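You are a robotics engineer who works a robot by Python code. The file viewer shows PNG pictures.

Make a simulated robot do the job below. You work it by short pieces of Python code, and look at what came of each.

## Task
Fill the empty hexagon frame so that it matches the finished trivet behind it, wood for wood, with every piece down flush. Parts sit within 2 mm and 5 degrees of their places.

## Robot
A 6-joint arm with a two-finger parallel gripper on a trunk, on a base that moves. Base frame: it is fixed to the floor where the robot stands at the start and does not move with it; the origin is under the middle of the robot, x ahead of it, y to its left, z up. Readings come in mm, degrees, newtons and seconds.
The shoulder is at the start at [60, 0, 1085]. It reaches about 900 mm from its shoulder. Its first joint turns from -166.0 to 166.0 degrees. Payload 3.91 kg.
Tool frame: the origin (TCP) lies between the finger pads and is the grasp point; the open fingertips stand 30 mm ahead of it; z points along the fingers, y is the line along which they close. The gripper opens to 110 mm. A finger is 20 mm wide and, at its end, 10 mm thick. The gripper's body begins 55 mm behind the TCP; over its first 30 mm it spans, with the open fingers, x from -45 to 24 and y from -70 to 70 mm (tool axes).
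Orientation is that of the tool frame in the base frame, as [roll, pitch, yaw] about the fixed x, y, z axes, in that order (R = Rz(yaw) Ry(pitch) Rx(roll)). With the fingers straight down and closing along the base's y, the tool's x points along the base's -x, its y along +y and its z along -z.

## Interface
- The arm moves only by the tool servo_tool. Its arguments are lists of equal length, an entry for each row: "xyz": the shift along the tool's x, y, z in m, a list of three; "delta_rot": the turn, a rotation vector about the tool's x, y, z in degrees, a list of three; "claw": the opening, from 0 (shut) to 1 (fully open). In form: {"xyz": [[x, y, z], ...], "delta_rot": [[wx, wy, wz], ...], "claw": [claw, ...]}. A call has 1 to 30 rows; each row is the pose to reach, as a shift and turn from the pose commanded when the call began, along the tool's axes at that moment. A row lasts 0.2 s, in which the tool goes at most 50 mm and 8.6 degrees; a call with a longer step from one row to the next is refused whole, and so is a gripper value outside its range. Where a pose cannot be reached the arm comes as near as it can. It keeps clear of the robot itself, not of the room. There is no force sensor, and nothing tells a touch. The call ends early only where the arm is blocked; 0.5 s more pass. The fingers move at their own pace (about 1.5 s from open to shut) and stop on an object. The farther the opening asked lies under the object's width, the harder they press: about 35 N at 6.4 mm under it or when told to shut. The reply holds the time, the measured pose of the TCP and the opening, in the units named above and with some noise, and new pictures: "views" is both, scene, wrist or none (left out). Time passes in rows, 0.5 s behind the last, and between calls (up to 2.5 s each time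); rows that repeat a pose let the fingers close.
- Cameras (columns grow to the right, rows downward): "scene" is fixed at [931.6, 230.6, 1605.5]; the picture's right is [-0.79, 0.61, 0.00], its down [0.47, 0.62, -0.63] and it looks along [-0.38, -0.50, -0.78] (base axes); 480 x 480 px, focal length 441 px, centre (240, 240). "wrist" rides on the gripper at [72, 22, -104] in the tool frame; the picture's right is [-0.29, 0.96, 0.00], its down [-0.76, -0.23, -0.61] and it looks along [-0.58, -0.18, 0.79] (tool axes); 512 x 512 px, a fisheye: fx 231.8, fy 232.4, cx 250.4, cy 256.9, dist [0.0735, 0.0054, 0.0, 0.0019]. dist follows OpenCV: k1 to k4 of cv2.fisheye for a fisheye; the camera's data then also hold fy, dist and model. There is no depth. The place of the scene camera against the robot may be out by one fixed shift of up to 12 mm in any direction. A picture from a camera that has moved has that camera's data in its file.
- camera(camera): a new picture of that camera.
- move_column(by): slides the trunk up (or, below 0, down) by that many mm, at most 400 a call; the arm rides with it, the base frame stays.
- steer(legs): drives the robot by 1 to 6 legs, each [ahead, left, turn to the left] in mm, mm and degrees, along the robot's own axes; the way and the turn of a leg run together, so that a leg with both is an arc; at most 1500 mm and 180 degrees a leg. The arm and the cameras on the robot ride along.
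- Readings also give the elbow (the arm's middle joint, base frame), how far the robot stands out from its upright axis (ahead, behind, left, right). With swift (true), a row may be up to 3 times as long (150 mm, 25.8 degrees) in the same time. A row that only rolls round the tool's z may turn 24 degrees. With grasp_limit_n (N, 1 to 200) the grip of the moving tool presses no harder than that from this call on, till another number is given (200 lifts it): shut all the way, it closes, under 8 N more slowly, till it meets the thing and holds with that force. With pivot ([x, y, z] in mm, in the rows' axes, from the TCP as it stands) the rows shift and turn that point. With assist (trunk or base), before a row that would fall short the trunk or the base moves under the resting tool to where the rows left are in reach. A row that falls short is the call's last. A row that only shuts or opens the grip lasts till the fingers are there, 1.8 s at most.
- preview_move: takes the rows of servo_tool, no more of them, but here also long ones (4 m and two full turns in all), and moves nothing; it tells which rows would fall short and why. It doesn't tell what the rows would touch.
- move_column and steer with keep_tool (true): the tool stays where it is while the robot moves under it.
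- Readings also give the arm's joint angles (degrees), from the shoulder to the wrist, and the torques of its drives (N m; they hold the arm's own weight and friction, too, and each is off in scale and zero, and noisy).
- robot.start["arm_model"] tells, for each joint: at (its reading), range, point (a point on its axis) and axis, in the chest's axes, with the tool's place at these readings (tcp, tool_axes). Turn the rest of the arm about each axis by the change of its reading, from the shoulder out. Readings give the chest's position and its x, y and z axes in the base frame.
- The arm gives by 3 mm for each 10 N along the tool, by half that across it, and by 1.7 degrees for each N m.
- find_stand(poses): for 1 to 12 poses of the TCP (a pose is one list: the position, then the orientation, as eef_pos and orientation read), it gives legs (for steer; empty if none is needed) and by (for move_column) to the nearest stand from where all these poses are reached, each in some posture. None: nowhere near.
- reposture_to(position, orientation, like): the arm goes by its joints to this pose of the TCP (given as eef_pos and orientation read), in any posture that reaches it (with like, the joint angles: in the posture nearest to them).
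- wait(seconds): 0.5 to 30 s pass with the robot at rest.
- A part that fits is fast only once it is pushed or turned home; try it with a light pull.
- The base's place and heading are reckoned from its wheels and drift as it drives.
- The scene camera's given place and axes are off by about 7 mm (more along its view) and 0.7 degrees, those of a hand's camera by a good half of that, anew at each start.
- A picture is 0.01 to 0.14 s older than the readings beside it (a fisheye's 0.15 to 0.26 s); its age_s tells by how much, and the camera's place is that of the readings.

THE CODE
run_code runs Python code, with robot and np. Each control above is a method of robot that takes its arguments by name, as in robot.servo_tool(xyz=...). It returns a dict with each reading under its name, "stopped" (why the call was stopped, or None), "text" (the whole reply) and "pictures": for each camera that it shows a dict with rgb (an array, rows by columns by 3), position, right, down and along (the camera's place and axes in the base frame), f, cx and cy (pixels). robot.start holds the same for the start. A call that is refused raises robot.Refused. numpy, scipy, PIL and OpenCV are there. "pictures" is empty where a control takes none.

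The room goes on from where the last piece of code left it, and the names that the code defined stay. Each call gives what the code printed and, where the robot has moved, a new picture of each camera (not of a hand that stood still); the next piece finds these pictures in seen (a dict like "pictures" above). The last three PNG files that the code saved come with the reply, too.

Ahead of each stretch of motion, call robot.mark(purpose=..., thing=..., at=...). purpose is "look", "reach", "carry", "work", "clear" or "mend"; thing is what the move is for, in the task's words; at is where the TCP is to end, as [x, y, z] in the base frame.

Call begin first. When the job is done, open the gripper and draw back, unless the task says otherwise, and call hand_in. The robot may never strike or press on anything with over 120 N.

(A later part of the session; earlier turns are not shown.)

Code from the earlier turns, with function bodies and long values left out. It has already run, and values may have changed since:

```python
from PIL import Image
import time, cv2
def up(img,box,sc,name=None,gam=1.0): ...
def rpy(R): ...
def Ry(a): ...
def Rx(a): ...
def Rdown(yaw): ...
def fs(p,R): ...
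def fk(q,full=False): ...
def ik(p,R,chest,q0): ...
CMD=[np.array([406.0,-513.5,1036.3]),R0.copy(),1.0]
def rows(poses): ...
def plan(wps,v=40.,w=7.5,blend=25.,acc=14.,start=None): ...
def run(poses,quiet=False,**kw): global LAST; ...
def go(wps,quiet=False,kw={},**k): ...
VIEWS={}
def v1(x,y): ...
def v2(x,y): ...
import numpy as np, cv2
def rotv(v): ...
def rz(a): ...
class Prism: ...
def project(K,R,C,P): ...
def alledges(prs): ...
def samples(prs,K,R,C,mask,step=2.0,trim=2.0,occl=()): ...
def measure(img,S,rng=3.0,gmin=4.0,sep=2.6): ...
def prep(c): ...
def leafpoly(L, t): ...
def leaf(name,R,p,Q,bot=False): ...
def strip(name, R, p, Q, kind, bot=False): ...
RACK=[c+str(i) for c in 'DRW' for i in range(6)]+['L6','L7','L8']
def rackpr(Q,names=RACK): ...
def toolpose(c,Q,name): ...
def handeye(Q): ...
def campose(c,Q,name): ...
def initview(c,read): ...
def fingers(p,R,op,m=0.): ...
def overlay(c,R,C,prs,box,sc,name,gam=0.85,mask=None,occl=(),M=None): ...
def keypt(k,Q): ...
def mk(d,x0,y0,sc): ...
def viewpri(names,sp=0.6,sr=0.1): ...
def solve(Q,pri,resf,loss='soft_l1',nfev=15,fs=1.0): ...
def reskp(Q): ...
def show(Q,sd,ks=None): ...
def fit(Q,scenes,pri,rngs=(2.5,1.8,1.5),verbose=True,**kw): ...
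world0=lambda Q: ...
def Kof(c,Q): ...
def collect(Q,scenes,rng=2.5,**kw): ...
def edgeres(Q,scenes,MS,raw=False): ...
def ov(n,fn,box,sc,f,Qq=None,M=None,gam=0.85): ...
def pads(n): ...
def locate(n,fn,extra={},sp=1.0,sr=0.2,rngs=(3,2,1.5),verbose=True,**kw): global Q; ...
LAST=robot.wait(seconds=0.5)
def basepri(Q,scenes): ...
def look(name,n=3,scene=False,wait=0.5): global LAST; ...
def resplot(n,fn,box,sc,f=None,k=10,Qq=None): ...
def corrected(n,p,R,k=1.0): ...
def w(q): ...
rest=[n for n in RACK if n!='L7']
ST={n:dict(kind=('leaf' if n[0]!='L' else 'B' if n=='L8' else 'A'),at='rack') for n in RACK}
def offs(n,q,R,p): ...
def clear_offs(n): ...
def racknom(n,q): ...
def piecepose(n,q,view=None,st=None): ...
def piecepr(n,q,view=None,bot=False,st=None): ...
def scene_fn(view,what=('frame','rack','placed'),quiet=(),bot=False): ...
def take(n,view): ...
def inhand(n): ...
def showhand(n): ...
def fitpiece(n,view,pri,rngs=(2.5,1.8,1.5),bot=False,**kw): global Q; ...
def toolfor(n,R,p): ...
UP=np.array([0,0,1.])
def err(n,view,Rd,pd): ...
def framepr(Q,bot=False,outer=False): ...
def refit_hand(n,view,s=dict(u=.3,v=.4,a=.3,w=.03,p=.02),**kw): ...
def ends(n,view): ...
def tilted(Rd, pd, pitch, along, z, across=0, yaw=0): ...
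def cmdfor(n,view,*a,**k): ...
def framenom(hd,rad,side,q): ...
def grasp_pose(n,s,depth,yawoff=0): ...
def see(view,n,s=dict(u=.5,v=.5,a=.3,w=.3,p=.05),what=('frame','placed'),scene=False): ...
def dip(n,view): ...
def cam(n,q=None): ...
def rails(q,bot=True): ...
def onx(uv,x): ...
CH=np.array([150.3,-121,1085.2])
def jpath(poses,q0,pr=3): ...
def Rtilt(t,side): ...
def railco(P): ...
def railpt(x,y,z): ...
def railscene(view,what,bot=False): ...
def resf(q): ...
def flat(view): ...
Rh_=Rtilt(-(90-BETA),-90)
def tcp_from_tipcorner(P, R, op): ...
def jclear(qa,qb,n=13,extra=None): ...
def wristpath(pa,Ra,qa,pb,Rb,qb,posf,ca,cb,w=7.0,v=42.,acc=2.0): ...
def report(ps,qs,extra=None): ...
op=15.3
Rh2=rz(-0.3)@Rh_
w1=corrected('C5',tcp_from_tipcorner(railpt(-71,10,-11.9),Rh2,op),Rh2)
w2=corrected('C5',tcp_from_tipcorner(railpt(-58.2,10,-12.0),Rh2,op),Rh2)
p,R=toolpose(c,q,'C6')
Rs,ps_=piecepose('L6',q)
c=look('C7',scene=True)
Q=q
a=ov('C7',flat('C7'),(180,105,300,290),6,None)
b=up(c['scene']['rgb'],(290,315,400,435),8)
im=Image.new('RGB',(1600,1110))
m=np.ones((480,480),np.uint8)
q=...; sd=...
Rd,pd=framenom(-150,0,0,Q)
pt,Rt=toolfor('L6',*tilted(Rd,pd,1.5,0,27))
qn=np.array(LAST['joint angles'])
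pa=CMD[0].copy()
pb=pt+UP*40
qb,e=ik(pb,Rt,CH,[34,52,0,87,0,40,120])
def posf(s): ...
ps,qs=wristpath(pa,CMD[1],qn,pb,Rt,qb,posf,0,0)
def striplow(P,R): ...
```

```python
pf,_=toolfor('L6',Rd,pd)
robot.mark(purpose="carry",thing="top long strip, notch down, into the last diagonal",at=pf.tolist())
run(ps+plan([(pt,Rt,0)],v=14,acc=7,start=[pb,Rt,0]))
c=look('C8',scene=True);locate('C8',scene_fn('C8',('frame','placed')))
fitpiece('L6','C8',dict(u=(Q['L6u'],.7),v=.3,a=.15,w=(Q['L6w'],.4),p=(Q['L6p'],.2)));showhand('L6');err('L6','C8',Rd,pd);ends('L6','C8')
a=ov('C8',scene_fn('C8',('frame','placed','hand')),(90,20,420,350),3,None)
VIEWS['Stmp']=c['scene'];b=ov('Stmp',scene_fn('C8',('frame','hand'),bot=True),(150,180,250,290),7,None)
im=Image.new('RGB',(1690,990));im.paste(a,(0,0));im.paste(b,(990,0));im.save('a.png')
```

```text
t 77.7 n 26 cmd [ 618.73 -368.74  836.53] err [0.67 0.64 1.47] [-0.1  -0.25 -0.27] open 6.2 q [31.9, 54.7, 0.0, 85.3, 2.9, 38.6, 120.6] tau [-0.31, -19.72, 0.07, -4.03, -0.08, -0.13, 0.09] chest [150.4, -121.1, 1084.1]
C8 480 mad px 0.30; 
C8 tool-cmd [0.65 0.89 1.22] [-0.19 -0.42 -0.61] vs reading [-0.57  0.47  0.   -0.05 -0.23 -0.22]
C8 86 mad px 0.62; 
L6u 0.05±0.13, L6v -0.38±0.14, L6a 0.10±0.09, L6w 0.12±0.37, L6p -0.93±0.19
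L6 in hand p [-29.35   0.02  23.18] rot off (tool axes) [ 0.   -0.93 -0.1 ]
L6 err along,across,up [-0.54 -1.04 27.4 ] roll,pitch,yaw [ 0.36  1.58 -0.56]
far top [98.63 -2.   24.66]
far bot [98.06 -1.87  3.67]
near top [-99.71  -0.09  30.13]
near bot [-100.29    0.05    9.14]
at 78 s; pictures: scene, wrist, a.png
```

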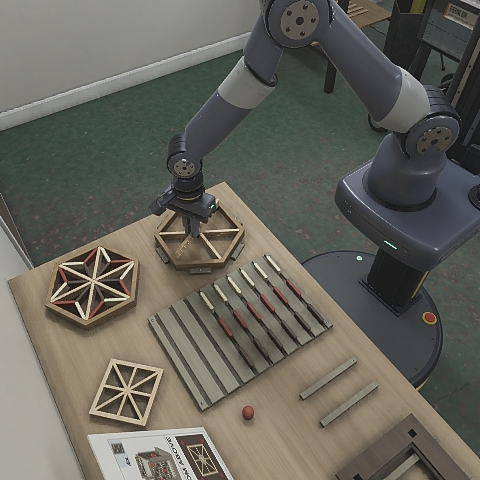

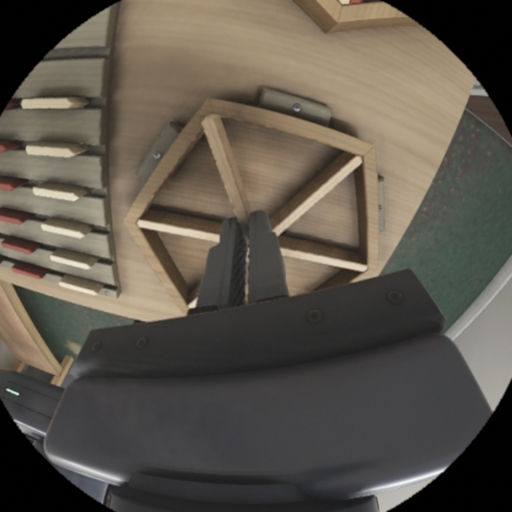

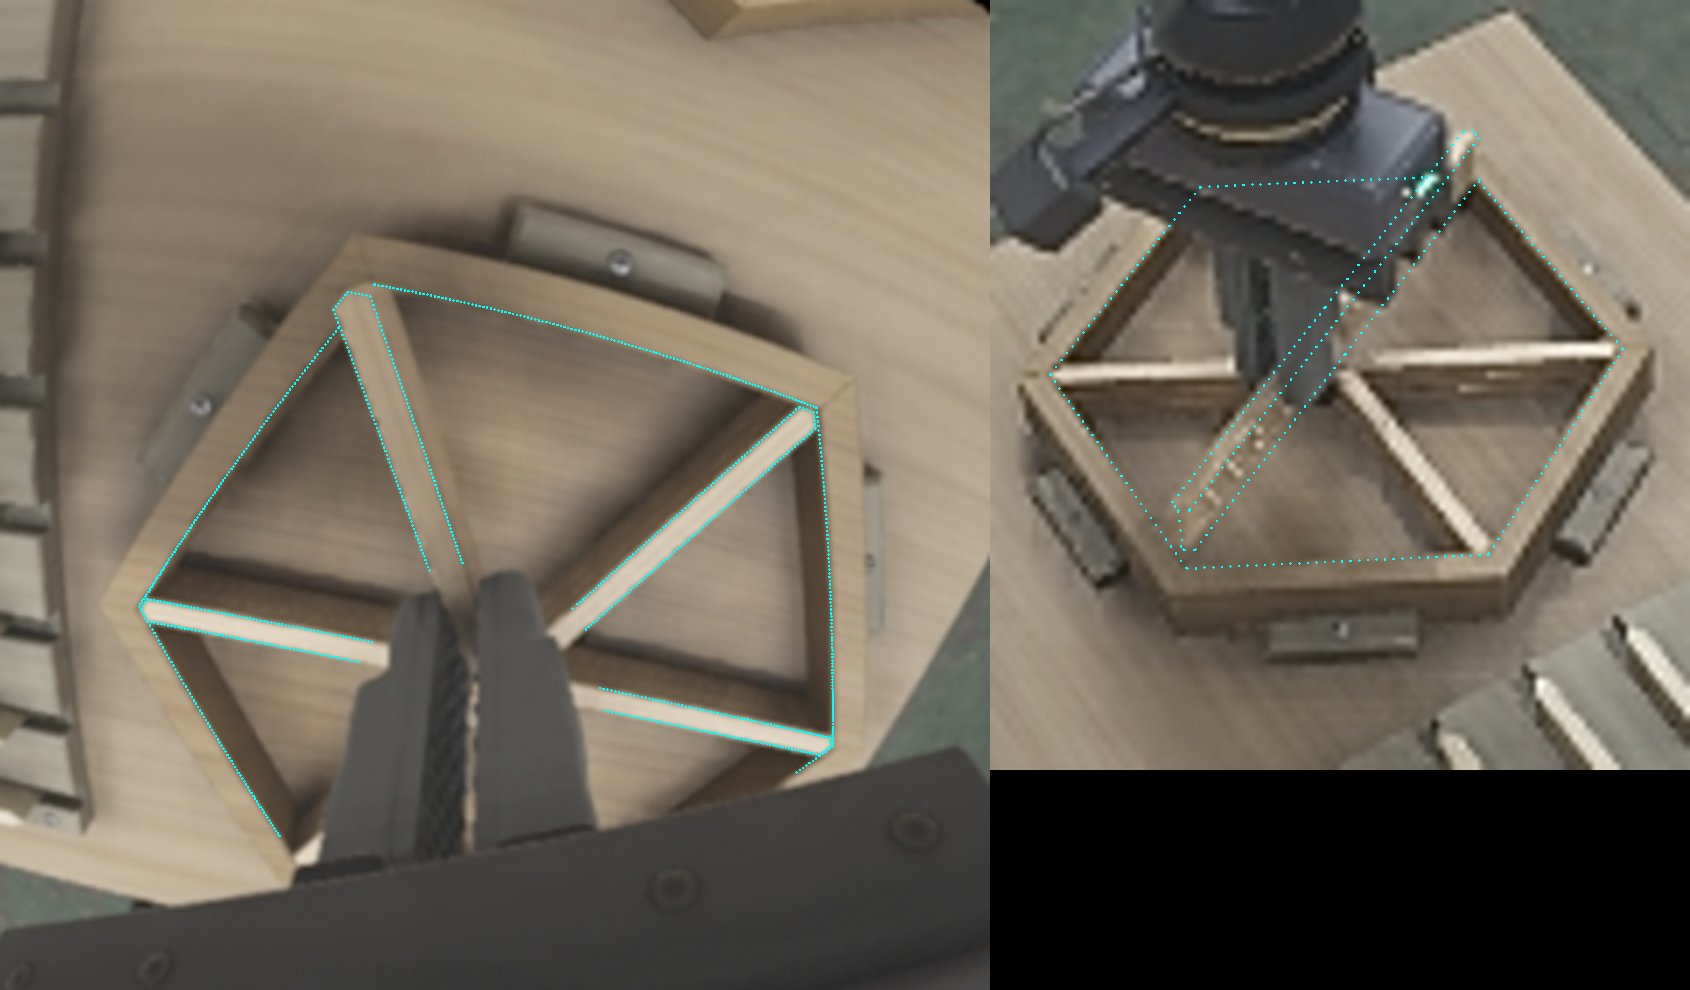

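```python
Q.update(L6u=-.54,L6v=-.03,L6a=0,L6w=.78,L6p=-.71)
def fillet(P,d,C,r,psi0):
    o=np.c_[d[:,1],-d[:,0],np.zeros(len(d))];L=np.linalg.norm(o,axis=1);top=L>0.9*np.linalg.norm(d,axis=1);o=o/np.maximum(L,1e-9)[:,None]
    v=C-P;a=(v*o).sum(1);th=np.arctan2(a,v[:,2])      # >0: side face is seen
    sil=np.pi/2+np.minimum(th,0);w=np.clip(th/np.radians(5),0,1)
    psi=sil*(1-w)+np.radians(psi0)*w
    return P-(top*r)[:,None]*((1-np.sin(psi))[:,None]*o+(1-np.cos(psi))[:,None]*UP)
def edgeres(Q,scenes,MS,raw=False):
    o=[];cache={}
    for n,fn in scenes.items():
        c=VIEWS[n];R,C=campose(c,Q,n);M=MS[n]
        if fn not in cache:cache[fn]=alledges(fn(Q))[0]
        E=cache[fn];d=E[M['I'],1]-E[M['I'],0];P=E[M['I'],0]+M['T'][:,None]*d
        if 'isf' not in M:
            nm=M['names'];M['isf']=np.array([s[0]=='F' for s in nm])[M['I']];M['ist']=np.array([':t' in s for s in nm])[M['I']]
        P=fillet(P,d,C,np.where(M['isf'],Q.get('rf',0),Q.get('rp',0))*M['ist'],Q.get('psi',50))
        r=((project(Kof(c,Q),R,C,P)-M['m'])*M['n']).sum(1)+Q['bias' if n[0]!='S' else 'sbias']*M['pol']
        o.append(r if raw else r*np.minimum(M['g']/15,1)/0.35)
    return o if raw else np.concatenate(o)
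def old_fn(view,placed,rack,held=None):
    def fn(q):
        out=framepr(q)
        for n in placed:out+=piecepr(n,q)
        out+=rackpr(q,rack)
        if held:
            tp,tR=toolpose(VIEWS[view],Q0,view);R=tR@np.diag([-1.,1,-1]);qq=dict(q);qq['t']=9
            for p in strip('h',R,tp+tR@np.array(held),qq,'C'):p.top=[];out.append(p)
        return out
    return fn
Q0=dict(Q);LV=[n for n in RACK if n[0]!='L']
SC={n:world0 for n in('V1','V2','V3','S0','A1b')}
SC['A2']=lambda q:rackpr(q,rest)
SC['B1']=lambda q:rackpr(q,LV+['L6','L8']);SC['C1']=lambda q:rackpr(q,LV+['L6'])
SC['A3']=old_fn('A3',[],[],(30,.5,19.3));SC['A4']=old_fn('A4',[],[],(30,.5,19.3));SC['A9']=old_fn('A9',['L7'],[])
for v in('B3','B5','B6'):SC[v]=old_fn(v,['L7'],LV,(31.3,.3,18.5))
SC['B7']=old_fn('B7',['L7','L8'],LV);SC['C8']=old_fn('C8',['L7','L8'],LV,(-29,.4,22.5))
pri=basepri(Q,SC);pri.pop('ww');pri.update(rf=(.5,1),rp=(.5,1),psi=(50,10),zs=(0,1),**{n+k:(0,.4) for n in('L7','L8') for k in'uva'})
pri.update(viewpri([n for n in SC if n[0] in'ABC'],.7,.15))
q=dict(Q);q.update(rf=.5,rp=.5,psi=50)
t=time.time();q,sd,MS=fit(q,SC,pri,rngs=(1.8,1.5));show(q,sd,[k for k in sd if '_' not in k]);print(time.time()-t)
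for v in SC:
    if v[0]!='S':print(v,np.array([q[v+k] for k in('_x','_y','_z','_a','_b','_c')]))
```

```text
V1 801 mad px 0.15; V2 1138 mad px 0.33; V3 1099 mad px 0.22; S0 624 mad px 0.11; A1b 1345 mad px 0.22; A2 1117 mad px 0.24; B1 980 mad px 0.20; C1 683 mad px 0.21; A3 351 mad px 0.17; A4 361 mad px 0.16; A9 626 mad px 0.21; B3 615 mad px 0.20; B5 654 mad px 0.19; B6 677 mad px 0.21; B7 901 mad px 0.24; C8 783 mad px 0.18; 
hx -1.12±0.35, hy 1.62±0.24, hz 4.39±0.01, ha 0.28±0.05, hb 0.26±0.06, hc -0.32±0.09, sx 10.36±2.34, sy -3.94±2.88, sz 9.53±2.24, sa 0.01±0.11, sb 0.13±0.15, sc -0.32±0.09, kf 0.49±0.14, kfy 0.03±0.05, kx -0.78±0.21, ky 0.80±0.18, k1 -0.36±0.10, k2 -0.11±0.05, sf -0.12±0.28, zt 763.99±0.31, fx 593.81±0.31, fy -381.24±0.34, fa -4.41±0.08, ai 86.65±0.11, t 7.02±0.03, Ll 52.48±0.09, Ls 199.20±0.23, hr 1.38±0.13, rx 626.50±0.37, ry -128.11±0.38, ra -4.17±0.08, pitch 36.00±0.04, du 76.99±0.09, bias -0.16±0.01, sbias -0.03±0.02, gap 8.59±0.08, rf 1.11±0.35, rp 1.23±0.12, psi 52.67±1.57, zs 0.80±0.12, L7u -0.06±0.07, L7v 0.11±0.02, L7a 0.12±0.02, L8u -0.16±0.10, L8v 0.38±0.04, L8a 0.05±0.03
32.80358052253723
V1 [ 0.3  -0.83  0.06 -0.15 -0.09 -0.04]
V2 [ 0.3  -0.52  0.26 -0.27 -0.23 -0.05]
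V3 [-2.09 -0.9   0.38 -0.19 -0.03 -0.04]
A1b [ 0.67  1.01 -0.48 -0.16 -0.07  0.13]
A2 [-0.66  0.03  0.45 -0.23  0.05  0.02]
B1 [-0.35 -0.37 -0.15 -0.26 -0.03  0.17]
C1 [ 0.68 -0.41 -0.02 -0.03  0.09  0.06]
A3 [-0.86 -0.23  0.34  0.19 -0.12 -0.04]
A4 [-0.3   0.03 -0.22  0.09 -0.17 -0.01]
A9 [ 0.07 -0.3   0.96  0.22 -0.07 -0.03]
B3 [ 0.24 -0.49  0.18  0.03  0.04  0.02]
B5 [ 0.25 -0.16 -0.13  0.03  0.15  0.09]
B6 [ 0.59 -0.12 -0.17 -0.02  0.07 -0.04]
B7 [-0.2   0.57 -0.19  0.11  0.12 -0.1 ]
C8 [-0.    0.73 -0.7  -0.07  0.02 -0.14]
at 78 s; pictures: none, as the robot has not moved
```

```python
Q=q
def tmp_hand(view,kind,p0,pri):
    st={'h':dict(kind=kind,at='hand',R=np.diag([-1.,1,-1]),p=np.array(p0,float))}
    fn=lambda qq:piecepr('h',qq,view,False,st)
    qq,sd,M=fit(Q,{view:fn},pri,rngs=(2,1.5),verbose=False);print(view,end=' ');show(qq,sd)
for v,k,p0 in(('A2','A',(30.2,0,19.3)),('A3','A',(30.2,0,19.3)),('A4','A',(30.2,0,19.3)),('B2','B',(31.3,0,18.5)),('B3','B',(31.3,0,18.5)),('B6','B',(31.3,0,18.5)),('C2','A',(-28.7,0,20.2)),('C3','A',(-28.7,0,20.2))):
    tmp_hand(v,k,p0,dict(hu=(0,1),hv=(.5,1),hw=(0,.05),hr_=(0,1)) if 0 else {'hu':(0,1),'hv':(.5,1),'hw':(0,.05)}) if 0 else None
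def tmp_hand(view,kind,p0):
    st={'Z':dict(kind=kind,at='hand',R=np.diag([-1.,1,-1]),p=np.array(p0,float))}
    fn=lambda qq:piecepr('Z',qq,view,False,st)
    qq,sd,M=fit(Q,{view:fn},dict(Zu=(0,1),Zv=(.5,1),Za=(0,.5)),rngs=(2,1.5),verbose=False);print(view,end=' ');show(qq,sd)
for v,k,p0 in(('A2','A',(30.2,0,19.3)),('A3','A',(30.2,0,19.3)),('A4','A',(30.2,0,19.3)),('B2','B',(31.3,0,18.5)),('B3','B',(31.3,0,18.5)),('B6','B',(31.3,0,18.5)),('C2','A',(-28.7,0,20.2)),('C3','A',(-28.7,0,20.2)),('C7','C',(-28.7,0,22.8)),('C8','C',(-28.7,0,22.8))):tmp_hand(v,k,p0)
locate('C8',scene_fn('C8',('frame','placed','rack')),{n+k:(0,.4) for n in('L7','L8') for k in'uva'})
resplot('C8',scene_fn('C8',('frame','placed','hand')),(110,80,400,320),4.5,'a.png')
```

```text
A2 Zu 0.57±0.10, Zv 0.49±0.03, Za 0.33±0.03
A3 Zu 0.42±0.12, Zv 0.49±0.04, Za 0.15±0.04
A4 Zu 0.47±0.12, Zv 0.57±0.04, Za 0.20±0.04
B2 Zu 0.42±0.10, Zv 0.23±0.03, Za -0.03±0.03
B3 Zu 0.53±0.10, Zv 0.31±0.03, Za -0.04±0.03
B6 Zu 0.61±0.10, Zv 0.42±0.03, Za -0.05±0.03
C2 Zu 0.49±0.09, Zv 0.33±0.12, Za 0.08±0.09
C3 Zu -0.86±0.18, Zv -0.46±0.14, Za -0.01±0.10
C7 Zu -0.17±0.40, Zv -0.26±0.17, Za -0.28±0.13
C8 Zu -0.27±0.23, Zv 0.09±0.17, Za -0.15±0.13
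C8 784 mad px 0.18; 
C8 tool-cmd [1.27 1.18 0.44] [-0.2  -0.14 -0.52] vs reading [ 0.05  0.75 -0.78 -0.06  0.05 -0.13]
L7u 0.02±0.28, L7v 0.20±0.06, L7a 0.12±0.03, L8u 0.00±0.40, L8v 0.52±0.10, L8a 0.03±0.08
at 78 s; pictures: a.png
```

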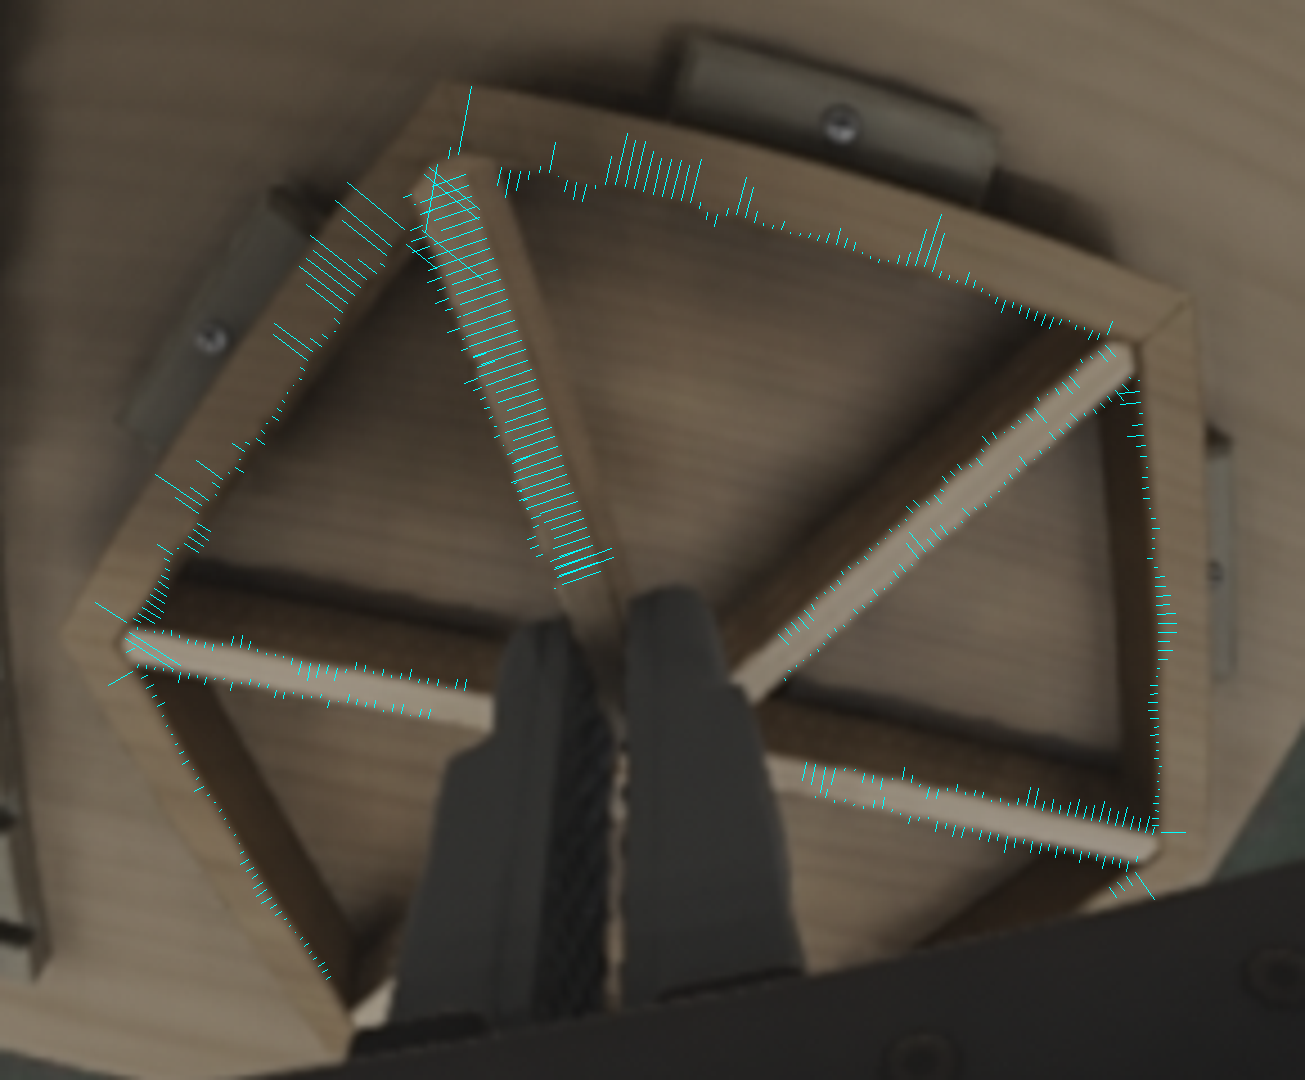

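```python
Q.update(L7u=-.06,L7v=.13,L7a=.1,L8u=-.16,L8v=.35,L8a=.04)
ST['L6'].update(R=np.diag([-1.,1,-1])@rz(.05),p=np.array([-28.7,0.35,23.3]));Q.update(L6u=0,L6v=0,L6a=0,L6w=.6,L6p=-.75)
def loc(view,what=('frame','placed','rack'),**k):return locate(view,scene_fn(view,what),**k)
loc('C8');Rd,pd=framenom(-150,0,0,Q);err('L6','C8',Rd,pd);ends('L6','C8')
wp=[(*cmdfor('L6','C8',2.6,-1.0,26.5,across=-.1),0),(*cmdfor('L6','C8',2.6,-1.0,21.7,across=-.1),0),(*cmdfor('L6','C8',2.6,0.2,21.7,across=-.1),0)]
go(wp,v=2.5,w=1,acc=3,blend=0.4)
c=look('C9',scene=True);loc('C9');err('L6','C9',Rd,pd);ends('L6','C9');print(c['read']['joint torques'])
```

```text
C8 785 mad px 0.19; 
C8 tool-cmd [1.21 1.12 0.52] [-0.2  -0.17 -0.54] vs reading [-0.01  0.7  -0.7  -0.06  0.02 -0.15]
L6 err along,across,up [-1.66 -0.87 27.44] roll,pitch,yaw [ 0.26  1.53 -0.62]
far top [97.89 -1.95 24.78]
far bot [97.33 -1.85  3.79]
near top [-101.22    0.2    30.1 ]
near bot [-101.78    0.3     9.11]
t 79.7 n 5 cmd [ 616.89 -370.26  831.31] err [ 1.11 -0.34  0.29] [ 0.18 -0.04 -0.06] open 6.2 q [32.8, 55.5, 0.0, 85.3, 5.2, 37.9, 117.1] tau [0.53, -19.71, 0.14, -3.59, -0.19, -0.06, 0.0] chest [150.5, -121.1, 1084.1]
C9 786 mad px 0.25; 
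C9 tool-cmd [1.53 1.05 0.24] [ 0.11 -0.13 -0.2 ] vs reading [ 0.21  1.1  -0.19 -0.2  -0.01 -0.03]
L6 err along,across,up [-0.1   0.14 21.38] roll,pitch,yaw [-0.31  2.69  0.34]
far top [99.38  0.72 16.69]
far bot [98.4   0.6  -4.28]
near top [-99.59  -0.44  26.06]
near bot [-100.58   -0.55    5.08]
[0.28, -19.36, 0.08, -3.91, -0.17, -0.01, 0.04]
at 80 s; pictures: scene, wrist
```

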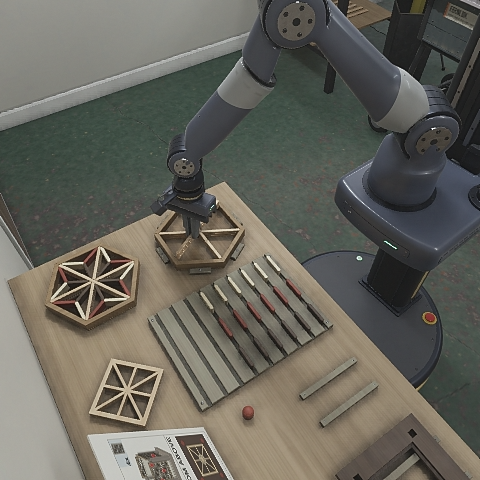

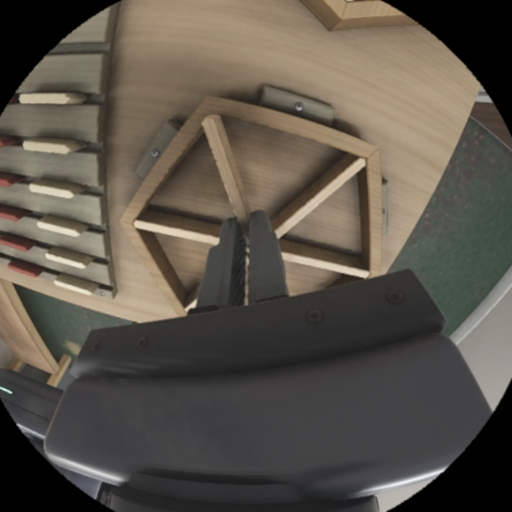

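```python
k=dict(across=-.15,yaw=.1)
wp=[(*cmdfor('L6','C9',2.5,1.6,21.3,**k),0),(*cmdfor('L6','C9',0,0.85,17,**k),0),(*cmdfor('L6','C9',0,0.3,15.3,**k),0)]
go(wp,v=2.5,w=1,acc=3,blend=0.4)
c=look('C10',scene=True);loc('C10');err('L6','C10',Rd,pd);ends('L6','C10');print(c['read']['joint torques'])
a=ov('C10',scene_fn('C10',('frame','placed','hand')),(170,90,280,240),6,None)
VIEWS['Stmp']=c['scene'];b=ov('Stmp',scene_fn('C10',('frame','hand'),bot=True),(150,180,250,290),8,None)
im=Image.new('RGB',(1460,900));im.paste(a,(0,0));im.paste(b,(660,0));im.save('a.png')
```

```text
t 81.2 n 5 cmd [ 617.4  -369.68  823.92] err [ 1.4  -1.32  3.58] [0.13 0.05 0.06] open 6.2 q [31.5, 56.4, 0.0, 84.1, 0.9, 39.2, 121.9] tau [1.0, -15.49, -0.09, -3.0, -0.52, -0.05, 0.11] chest [150.4, -120.7, 1084.3]
C10 782 mad px 0.25; 
C10 tool-cmd [2.3  1.85 3.53] [-0.07  0.08 -0.09] vs reading [ 1.39  1.13  2.13 -0.06 -0.06  0.06]
L6 err along,across,up [-0.64 -0.46 18.72] roll,pitch,yaw [ 0.07 -0.26  0.21]
far top [98.96 -0.1  19.17]
far bot [99.06 -0.08 -1.83]
near top [-100.23   -0.82   18.26]
near bot [-100.14   -0.79   -2.74]
[1.01, -18.28, 0.06, -3.36, -0.51, 0.24, 0.03]
at 82 s; pictures: scene, wrist, a.png
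```

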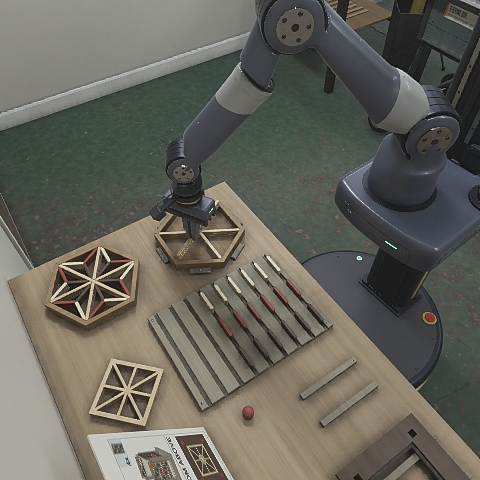

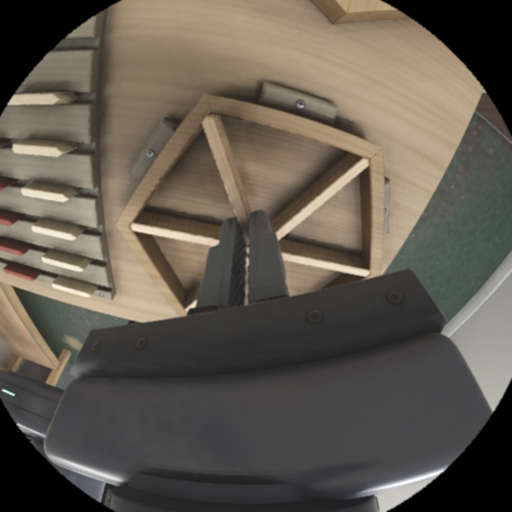

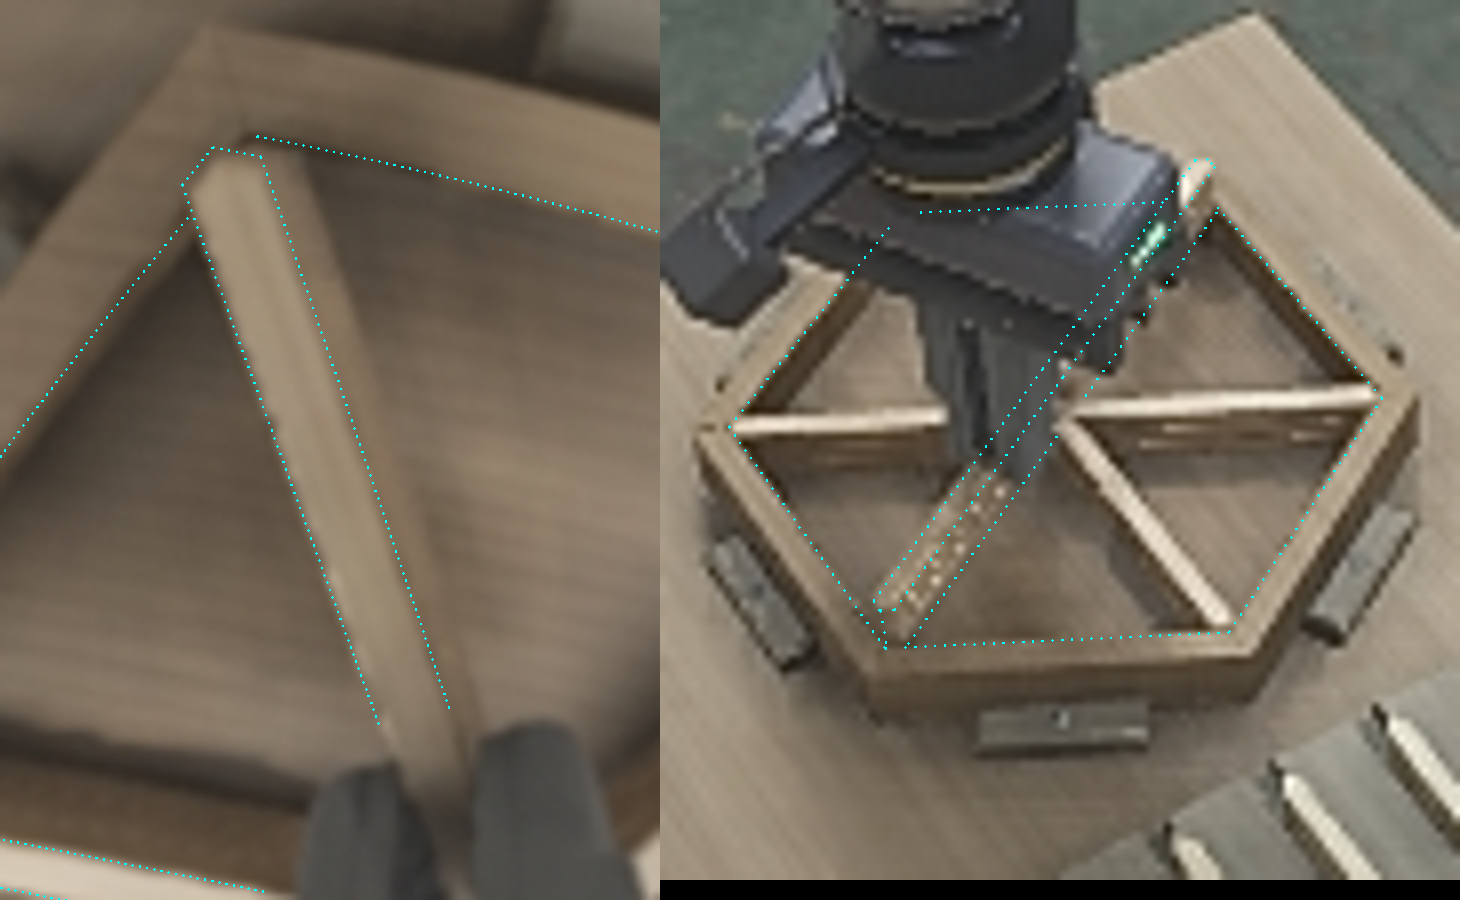

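```python
print(VIEWS['C10']['read']['eef_pos'])
c=look('C11',scene=True);loc('C11');err('L6','C11',Rd,pd);ends('L6','C11');print(c['read']['eef_pos'],c['read']['joint torques'])
a=ov('C11',scene_fn('C11',('frame','placed','hand')),(170,90,280,240),6,None)
VIEWS['Stmp']=c['scene'];b=ov('Stmp',scene_fn('C11',('frame','hand'),bot=True),(150,180,250,290),8,None)
im=Image.new('RGB',(1460,900));im.paste(a,(0,0));im.paste(b,(660,0));im.save('a.png')
```

```text
[617.8, -368.7, 825.2]
C11 768 mad px 0.26; 
C11 tool-cmd [2.57 1.91 1.23] [-0.15  0.28 -0.14] vs reading [ 0.38  2.17  0.06 -0.17  0.18  0.01]
L6 err along,across,up [-0.82 -0.42 16.53] roll,pitch,yaw [ 0.06 -0.48  0.16]
far top [98.77 -0.15 17.36]
far bot [98.95 -0.13 -3.64]
near top [-100.42   -0.7    15.69]
near bot [-100.24   -0.68   -5.31]
[618.7, -369.9, 825.2] [1.02, -18.38, 0.22, -3.28, -0.37, 0.13, 0.04]
at 82 s; pictures: scene, wrist, a.png
```

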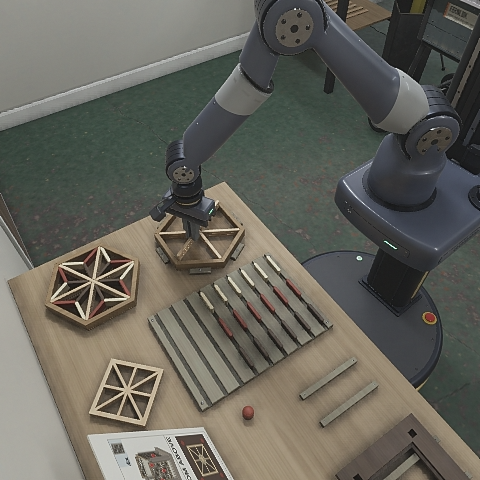

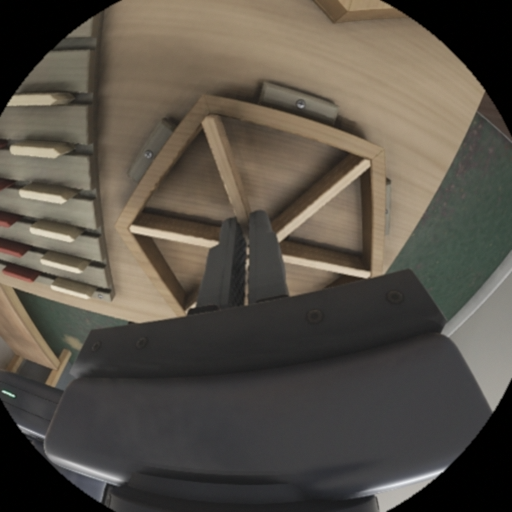

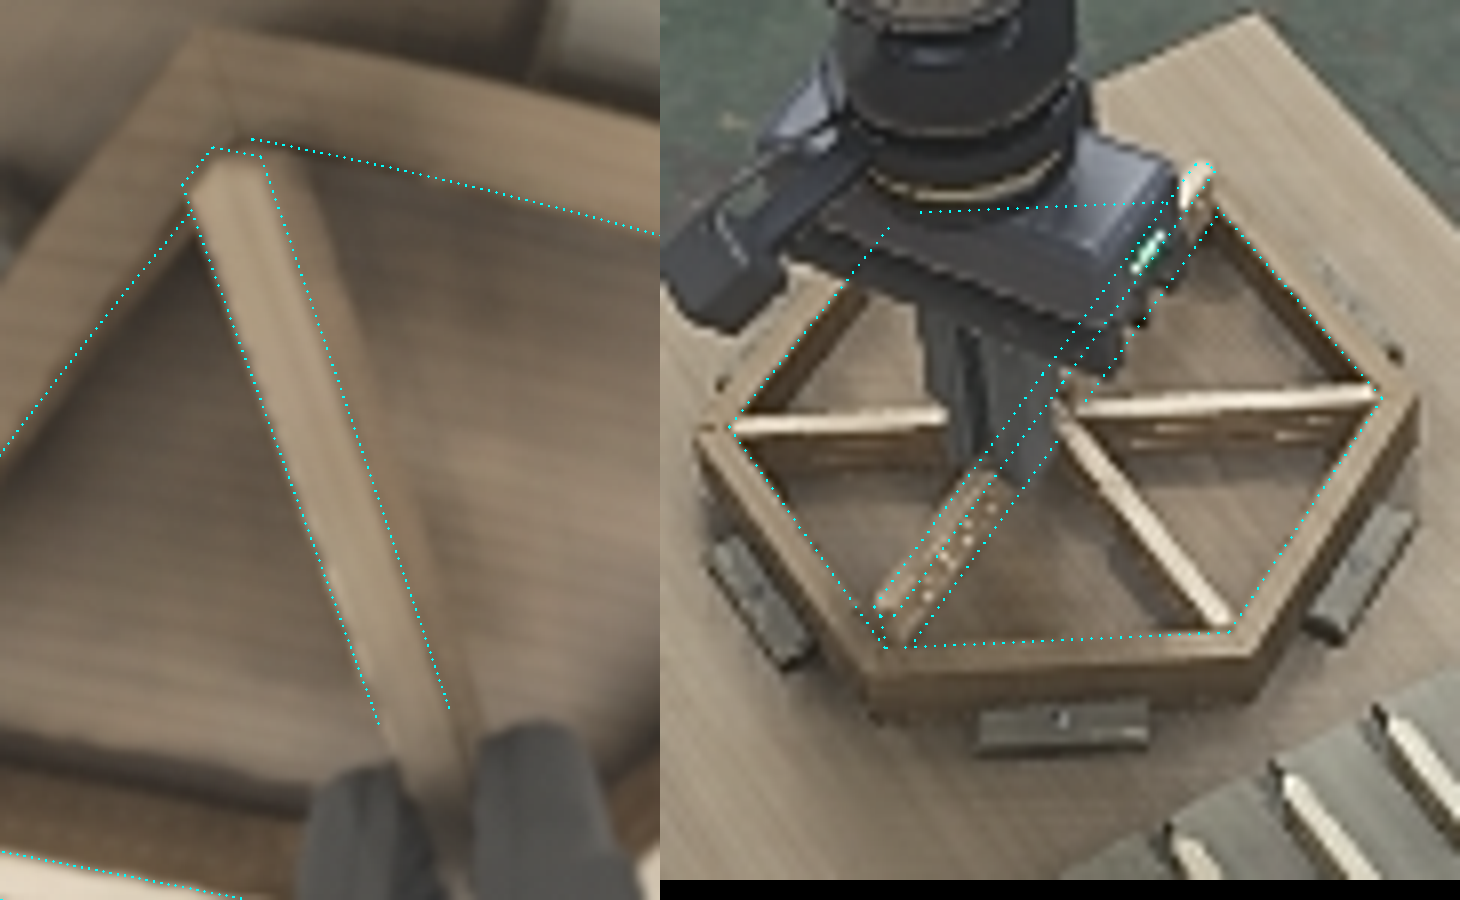

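```python
pc,Rc_=CMD[0].copy(),CMD[1].copy();d=-Rd[:,0]*1.25-Rd[:,1]*0.35
go([(pc+d+UP*0.3,Rc_,0,2),(pc+d-UP*11.5,Rc_,0,4)],v=4,acc=3,blend=0.3)
c=look('C12',wait=0.7);loc('C12');err('L6','C12',Rd,pd);ends('L6','C12');print(c['read']['eef_pos'],c['read']['joint torques'])
ov('C12',scene_fn('C12',('frame','placed','hand')),(100,70,400,330),4,'a.png')
```

```text
t 83.6 n 5 cmd [ 618.38 -368.82  812.42] err [0.62 0.52 0.68] [ 0.09  0.14 -0.14] open 6.2 q [31.4, 58.3, 0.0, 83.8, 0.7, 37.7, 122.2] tau [0.04, -19.64, -0.09, -3.74, -0.08, -0.08, 0.05] chest [150.6, -121.1, 1084.1]
C12 727 mad px 0.27; 
C12 tool-cmd [ 1.43  1.26 -0.38] [-0.03  0.1  -0.03] vs reading [ 0.6   1.45 -0.51 -0.2  -0.04  0.09]
L6 err along,across,up [-0.85 -0.64  3.31] roll,pitch,yaw [ 0.03 -0.27  0.26]
far top [98.74 -0.18  3.77]
far bot [ 98.84  -0.17 -17.23]
near top [-100.45   -1.1     2.84]
near bot [-100.35   -1.09  -18.16]
[619.0, -368.3, 813.1] [0.19, -19.77, 0.04, -3.6, -0.1, 0.02, 0.07]
at 84 s; pictures: scene, wrist, a.png
```

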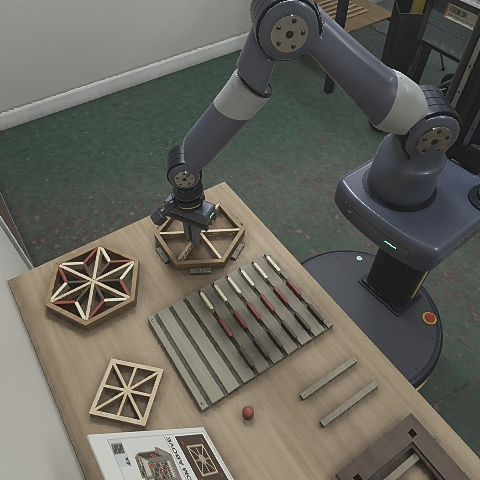

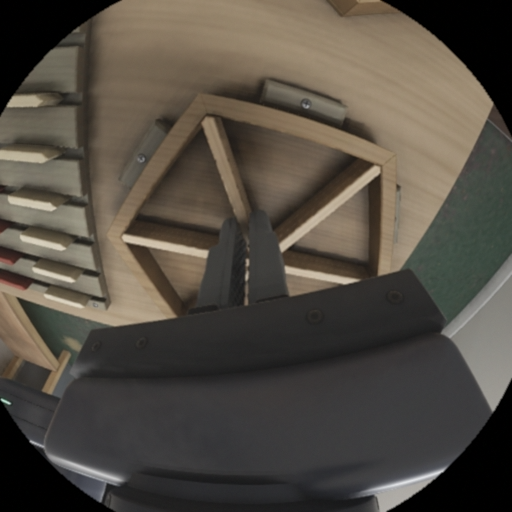

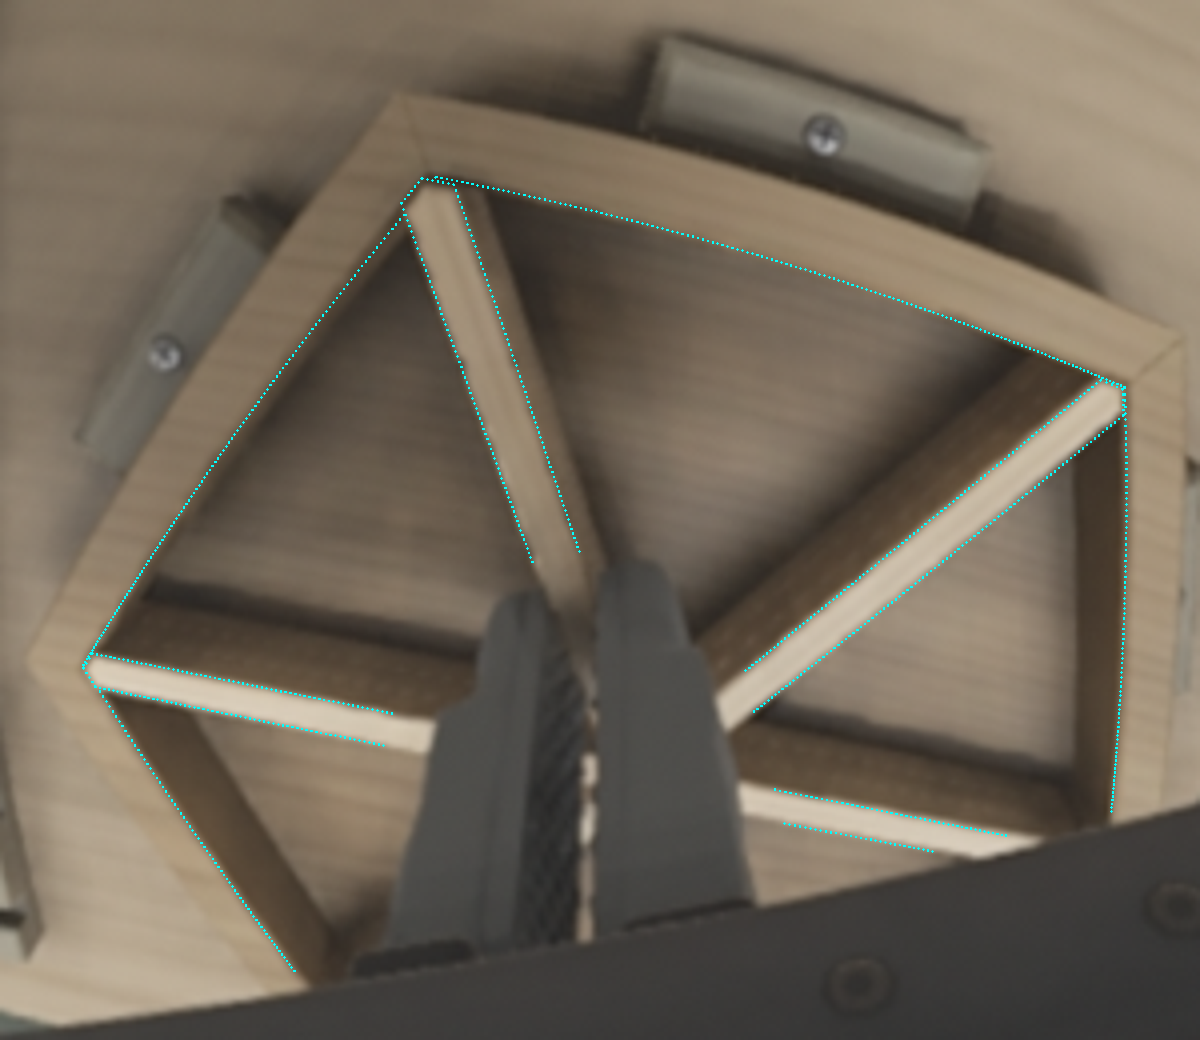

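```python
loc('C12',('frame','placed'));e,er=err('L6','C12',Rd,pd)
pc,Rc_=CMD[0].copy(),CMD[1].copy();d=Rd[:,1]*0.25+Rd[:,0]*0.15
Rn=rz(-0.12)@Rc_
robot.mark(purpose="work",thing="top long strip, pressed down flush",at=(pc+d-UP*3.5).tolist())
go([(pc+d-UP*5.5,Rn,0,3)],v=3,acc=3)
c=look('C13');loc('C13',('frame','placed'));err('L6','C13',Rd,pd);print(c['read']['joint torques'])
```

```text
C12 474 mad px 0.22; 
C12 tool-cmd [ 1.6   1.35 -0.49] [-0.14  0.2  -0.24] vs reading [ 0.77  1.54 -0.62 -0.31  0.05 -0.12]
L6 err along,across,up [-0.99 -0.73  3.27] roll,pitch,yaw [ 0.08 -0.4   0.05]
t 85.1 n 3 cmd [ 618.35 -369.11  806.92] err [ 0.35 -0.49  2.28] [ 0.05  0.23 -0.02] open 6.2 q [31.5, 58.9, 0.0, 83.5, 0.8, 37.4, 122.2] tau [0.55, -19.72, 0.09, -3.24, -0.36, 0.02, 0.1] chest [150.6, -121.0, 1084.2]
C13 473 mad px 0.21; 
C13 tool-cmd [1.76 1.41 0.8 ] [-0.08  0.31 -0.19] vs reading [ 1.08  1.18 -0.54 -0.14  0.16  0.02]
L6 err along,across,up [-0.98 -0.54 -0.9 ] roll,pitch,yaw [-0.02 -0.47 -0.01]
[0.78, -19.45, 0.17, -3.19, -0.3, 0.1, 0.01]
at 86 s; pictures: scene, wrist
```

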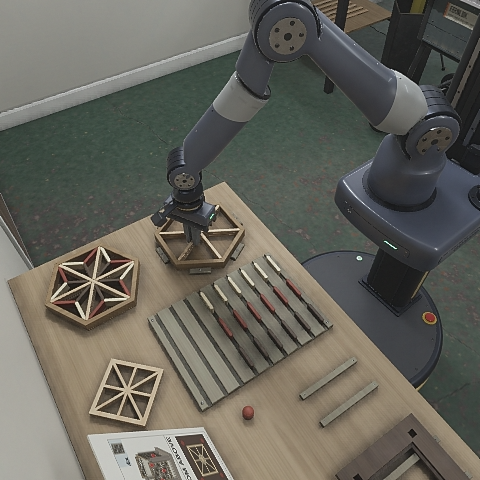

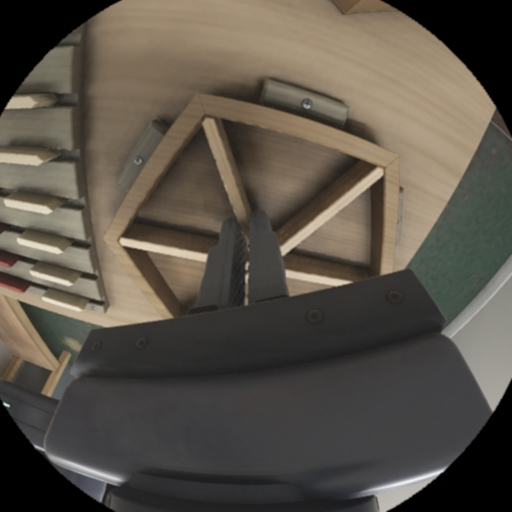

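```python
p1=CMD[0]+UP*1.0-Rd[:,1]*0.15
robot.mark(purpose="clear",thing="top long strip",at=(p1+UP*25).tolist())
run([(p1,CMD[1],0),(p1,CMD[1],15/110)])
c=look('C14',wait=0)
clear_offs('L6');ST['L6'].update(at='frame',nom=(-150,0,0))
loc('C14',extra={n+k:(0,.4) for n in('L6','L7','L8') for k in'va'})
SG=38.3;DEP=8.;OPA=15/110;OPR=11.3/110
def leafnom(th,col,q=None):
    q=q or Q;hd=(th+dict(D=180,W=60,R=-60)[col])%360
    rho=(q['ai']-q['t'])*2/3;cen=rz(th)@np.array([q['t']+rho,0,0]);p=cen+rz(hd)@np.array([rho/2,0,0])
    return (hd,p[0],p[1])
JOBS=[]
for i,(th,order) in enumerate(((0,'DWR'),(60,'WRD'),(120,'WRD'),(180,'RDW'),(240,'RDW'),(300,'DWR'))):
    for j,col in enumerate(order):JOBS.append(dict(n=col+str(5-i),th=th,j=j,opt='B' if j==1 else 'S',nom=leafnom(th,col)))
for J in JOBS:print(J['n'],J['th'],J['opt'],np.round(J['nom'],1))
NAME=dict(D='dark short piece',W='pale short piece',R='red short piece')
def yawof(R):return np.degrees(np.arctan2(-R[1,0],-R[0,0]))
YAW=[-154.4]
def turnwps(pa,pb,ya,yb,Rb,ca,cb,lift,vl=20):
    # rise, travel with the wrist turning the allowed way, and arrive above pb
    top=lift;a=np.array([pa[0],pa[1],top]);b=np.array([pb[0],pb[1],top]);n=max(1,int(np.ceil(abs(yb-ya)/100)))
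    wp=[(a,CMD[1],ca,vl)]
    for i in range(1,n):wp.append((a+(b-a)*i/n,Rdown(ya+(yb-ya)*i/n),cb))
    wp+=[(b,Rb,cb),(pb,Rb,cb,10)];return wp
def reach(J):
    n=J['n'];pg,Rg=grasp_pose(n,Q['Ll']/2-SG,DEP,180 if J['opt']=='S' else 0);yb=Q['ra']+(90 if J['opt']=='S' else -90)
    robot.mark(purpose="reach",thing=NAME[n[0]],at=pg.tolist())
    go(turnwps(CMD[0],pg+UP*14,YAW[0],yb,Rg,CMD[2],OPA,pg[2]+34),blend=12,w=8.0,quiet=True);YAW[0]=yb
    v=n+'h';look(v);loc(v);return v
J=JOBS[0];v=reach(J)
ov(v,scene_fn(v,('frame','placed','rack')),(30,0,480,320),3,'a.png')
```

```text
t 86.3 n 2 cmd [ 618.29 -368.98  807.92] err [ 0.01 -0.42  1.58] [ 0.14  0.28 -0.02] open 15.3 q [31.4, 58.9, 0.0, 83.6, 0.7, 37.4, 122.3] tau [-0.3, -20.29, 0.1, -3.81, -0.1, -0.07, 0.06] chest [150.5, -121.2, 1084.1]
C14 796 mad px 0.24; 
C14 tool-cmd [1.34 1.55 0.26] [ 0.02  0.23 -0.03] vs reading [ 1.01  1.11 -0.38 -0.08  0.    0.19]
L6v -0.13±0.09, L6a 0.32±0.07, L7v -0.00±0.06, L7a 0.34±0.04, L8v 0.00±0.09, L8a 0.23±0.07
D5 0 S [180.   33.6   0. ]
W5 0 B [60.  73.4 23. ]
R5 0 S [300.   73.4 -23. ]
W4 60 S [120.   16.8  75. ]
R4 60 B [ 0.  56.6 52.1]
D4 60 S [240.   16.8  29.1]
W3 120 S [180.  -56.6  52.1]
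R3 120 B [ 60.  -16.8  75. ]
D3 120 S [300.  -16.8  29.1]
R2 180 S [120.  -73.4  23. ]
D2 180 B [  0.  -33.6   0. ]
W2 180 S [240.  -73.4 -23. ]
R1 240 S [180.  -56.6 -52.1]
D1 240 B [ 60.  -16.8 -29.1]
W1 240 S [300.  -16.8 -75. ]
D0 300 S [120.   16.8 -29.1]
W0 300 B [  0.   56.6 -52.1]
R0 300 S [240.   16.8 -75. ]
D5h 679 mad px 0.51; 
D5h tool-cmd [ 1.45  0.07 -3.87] [ 0.19  0.92 -0.17] vs reading [ 1.19  0.7  -4.2   0.32  0.81  0.03]
at 95 s; pictures: scene, wrist, a.png
```

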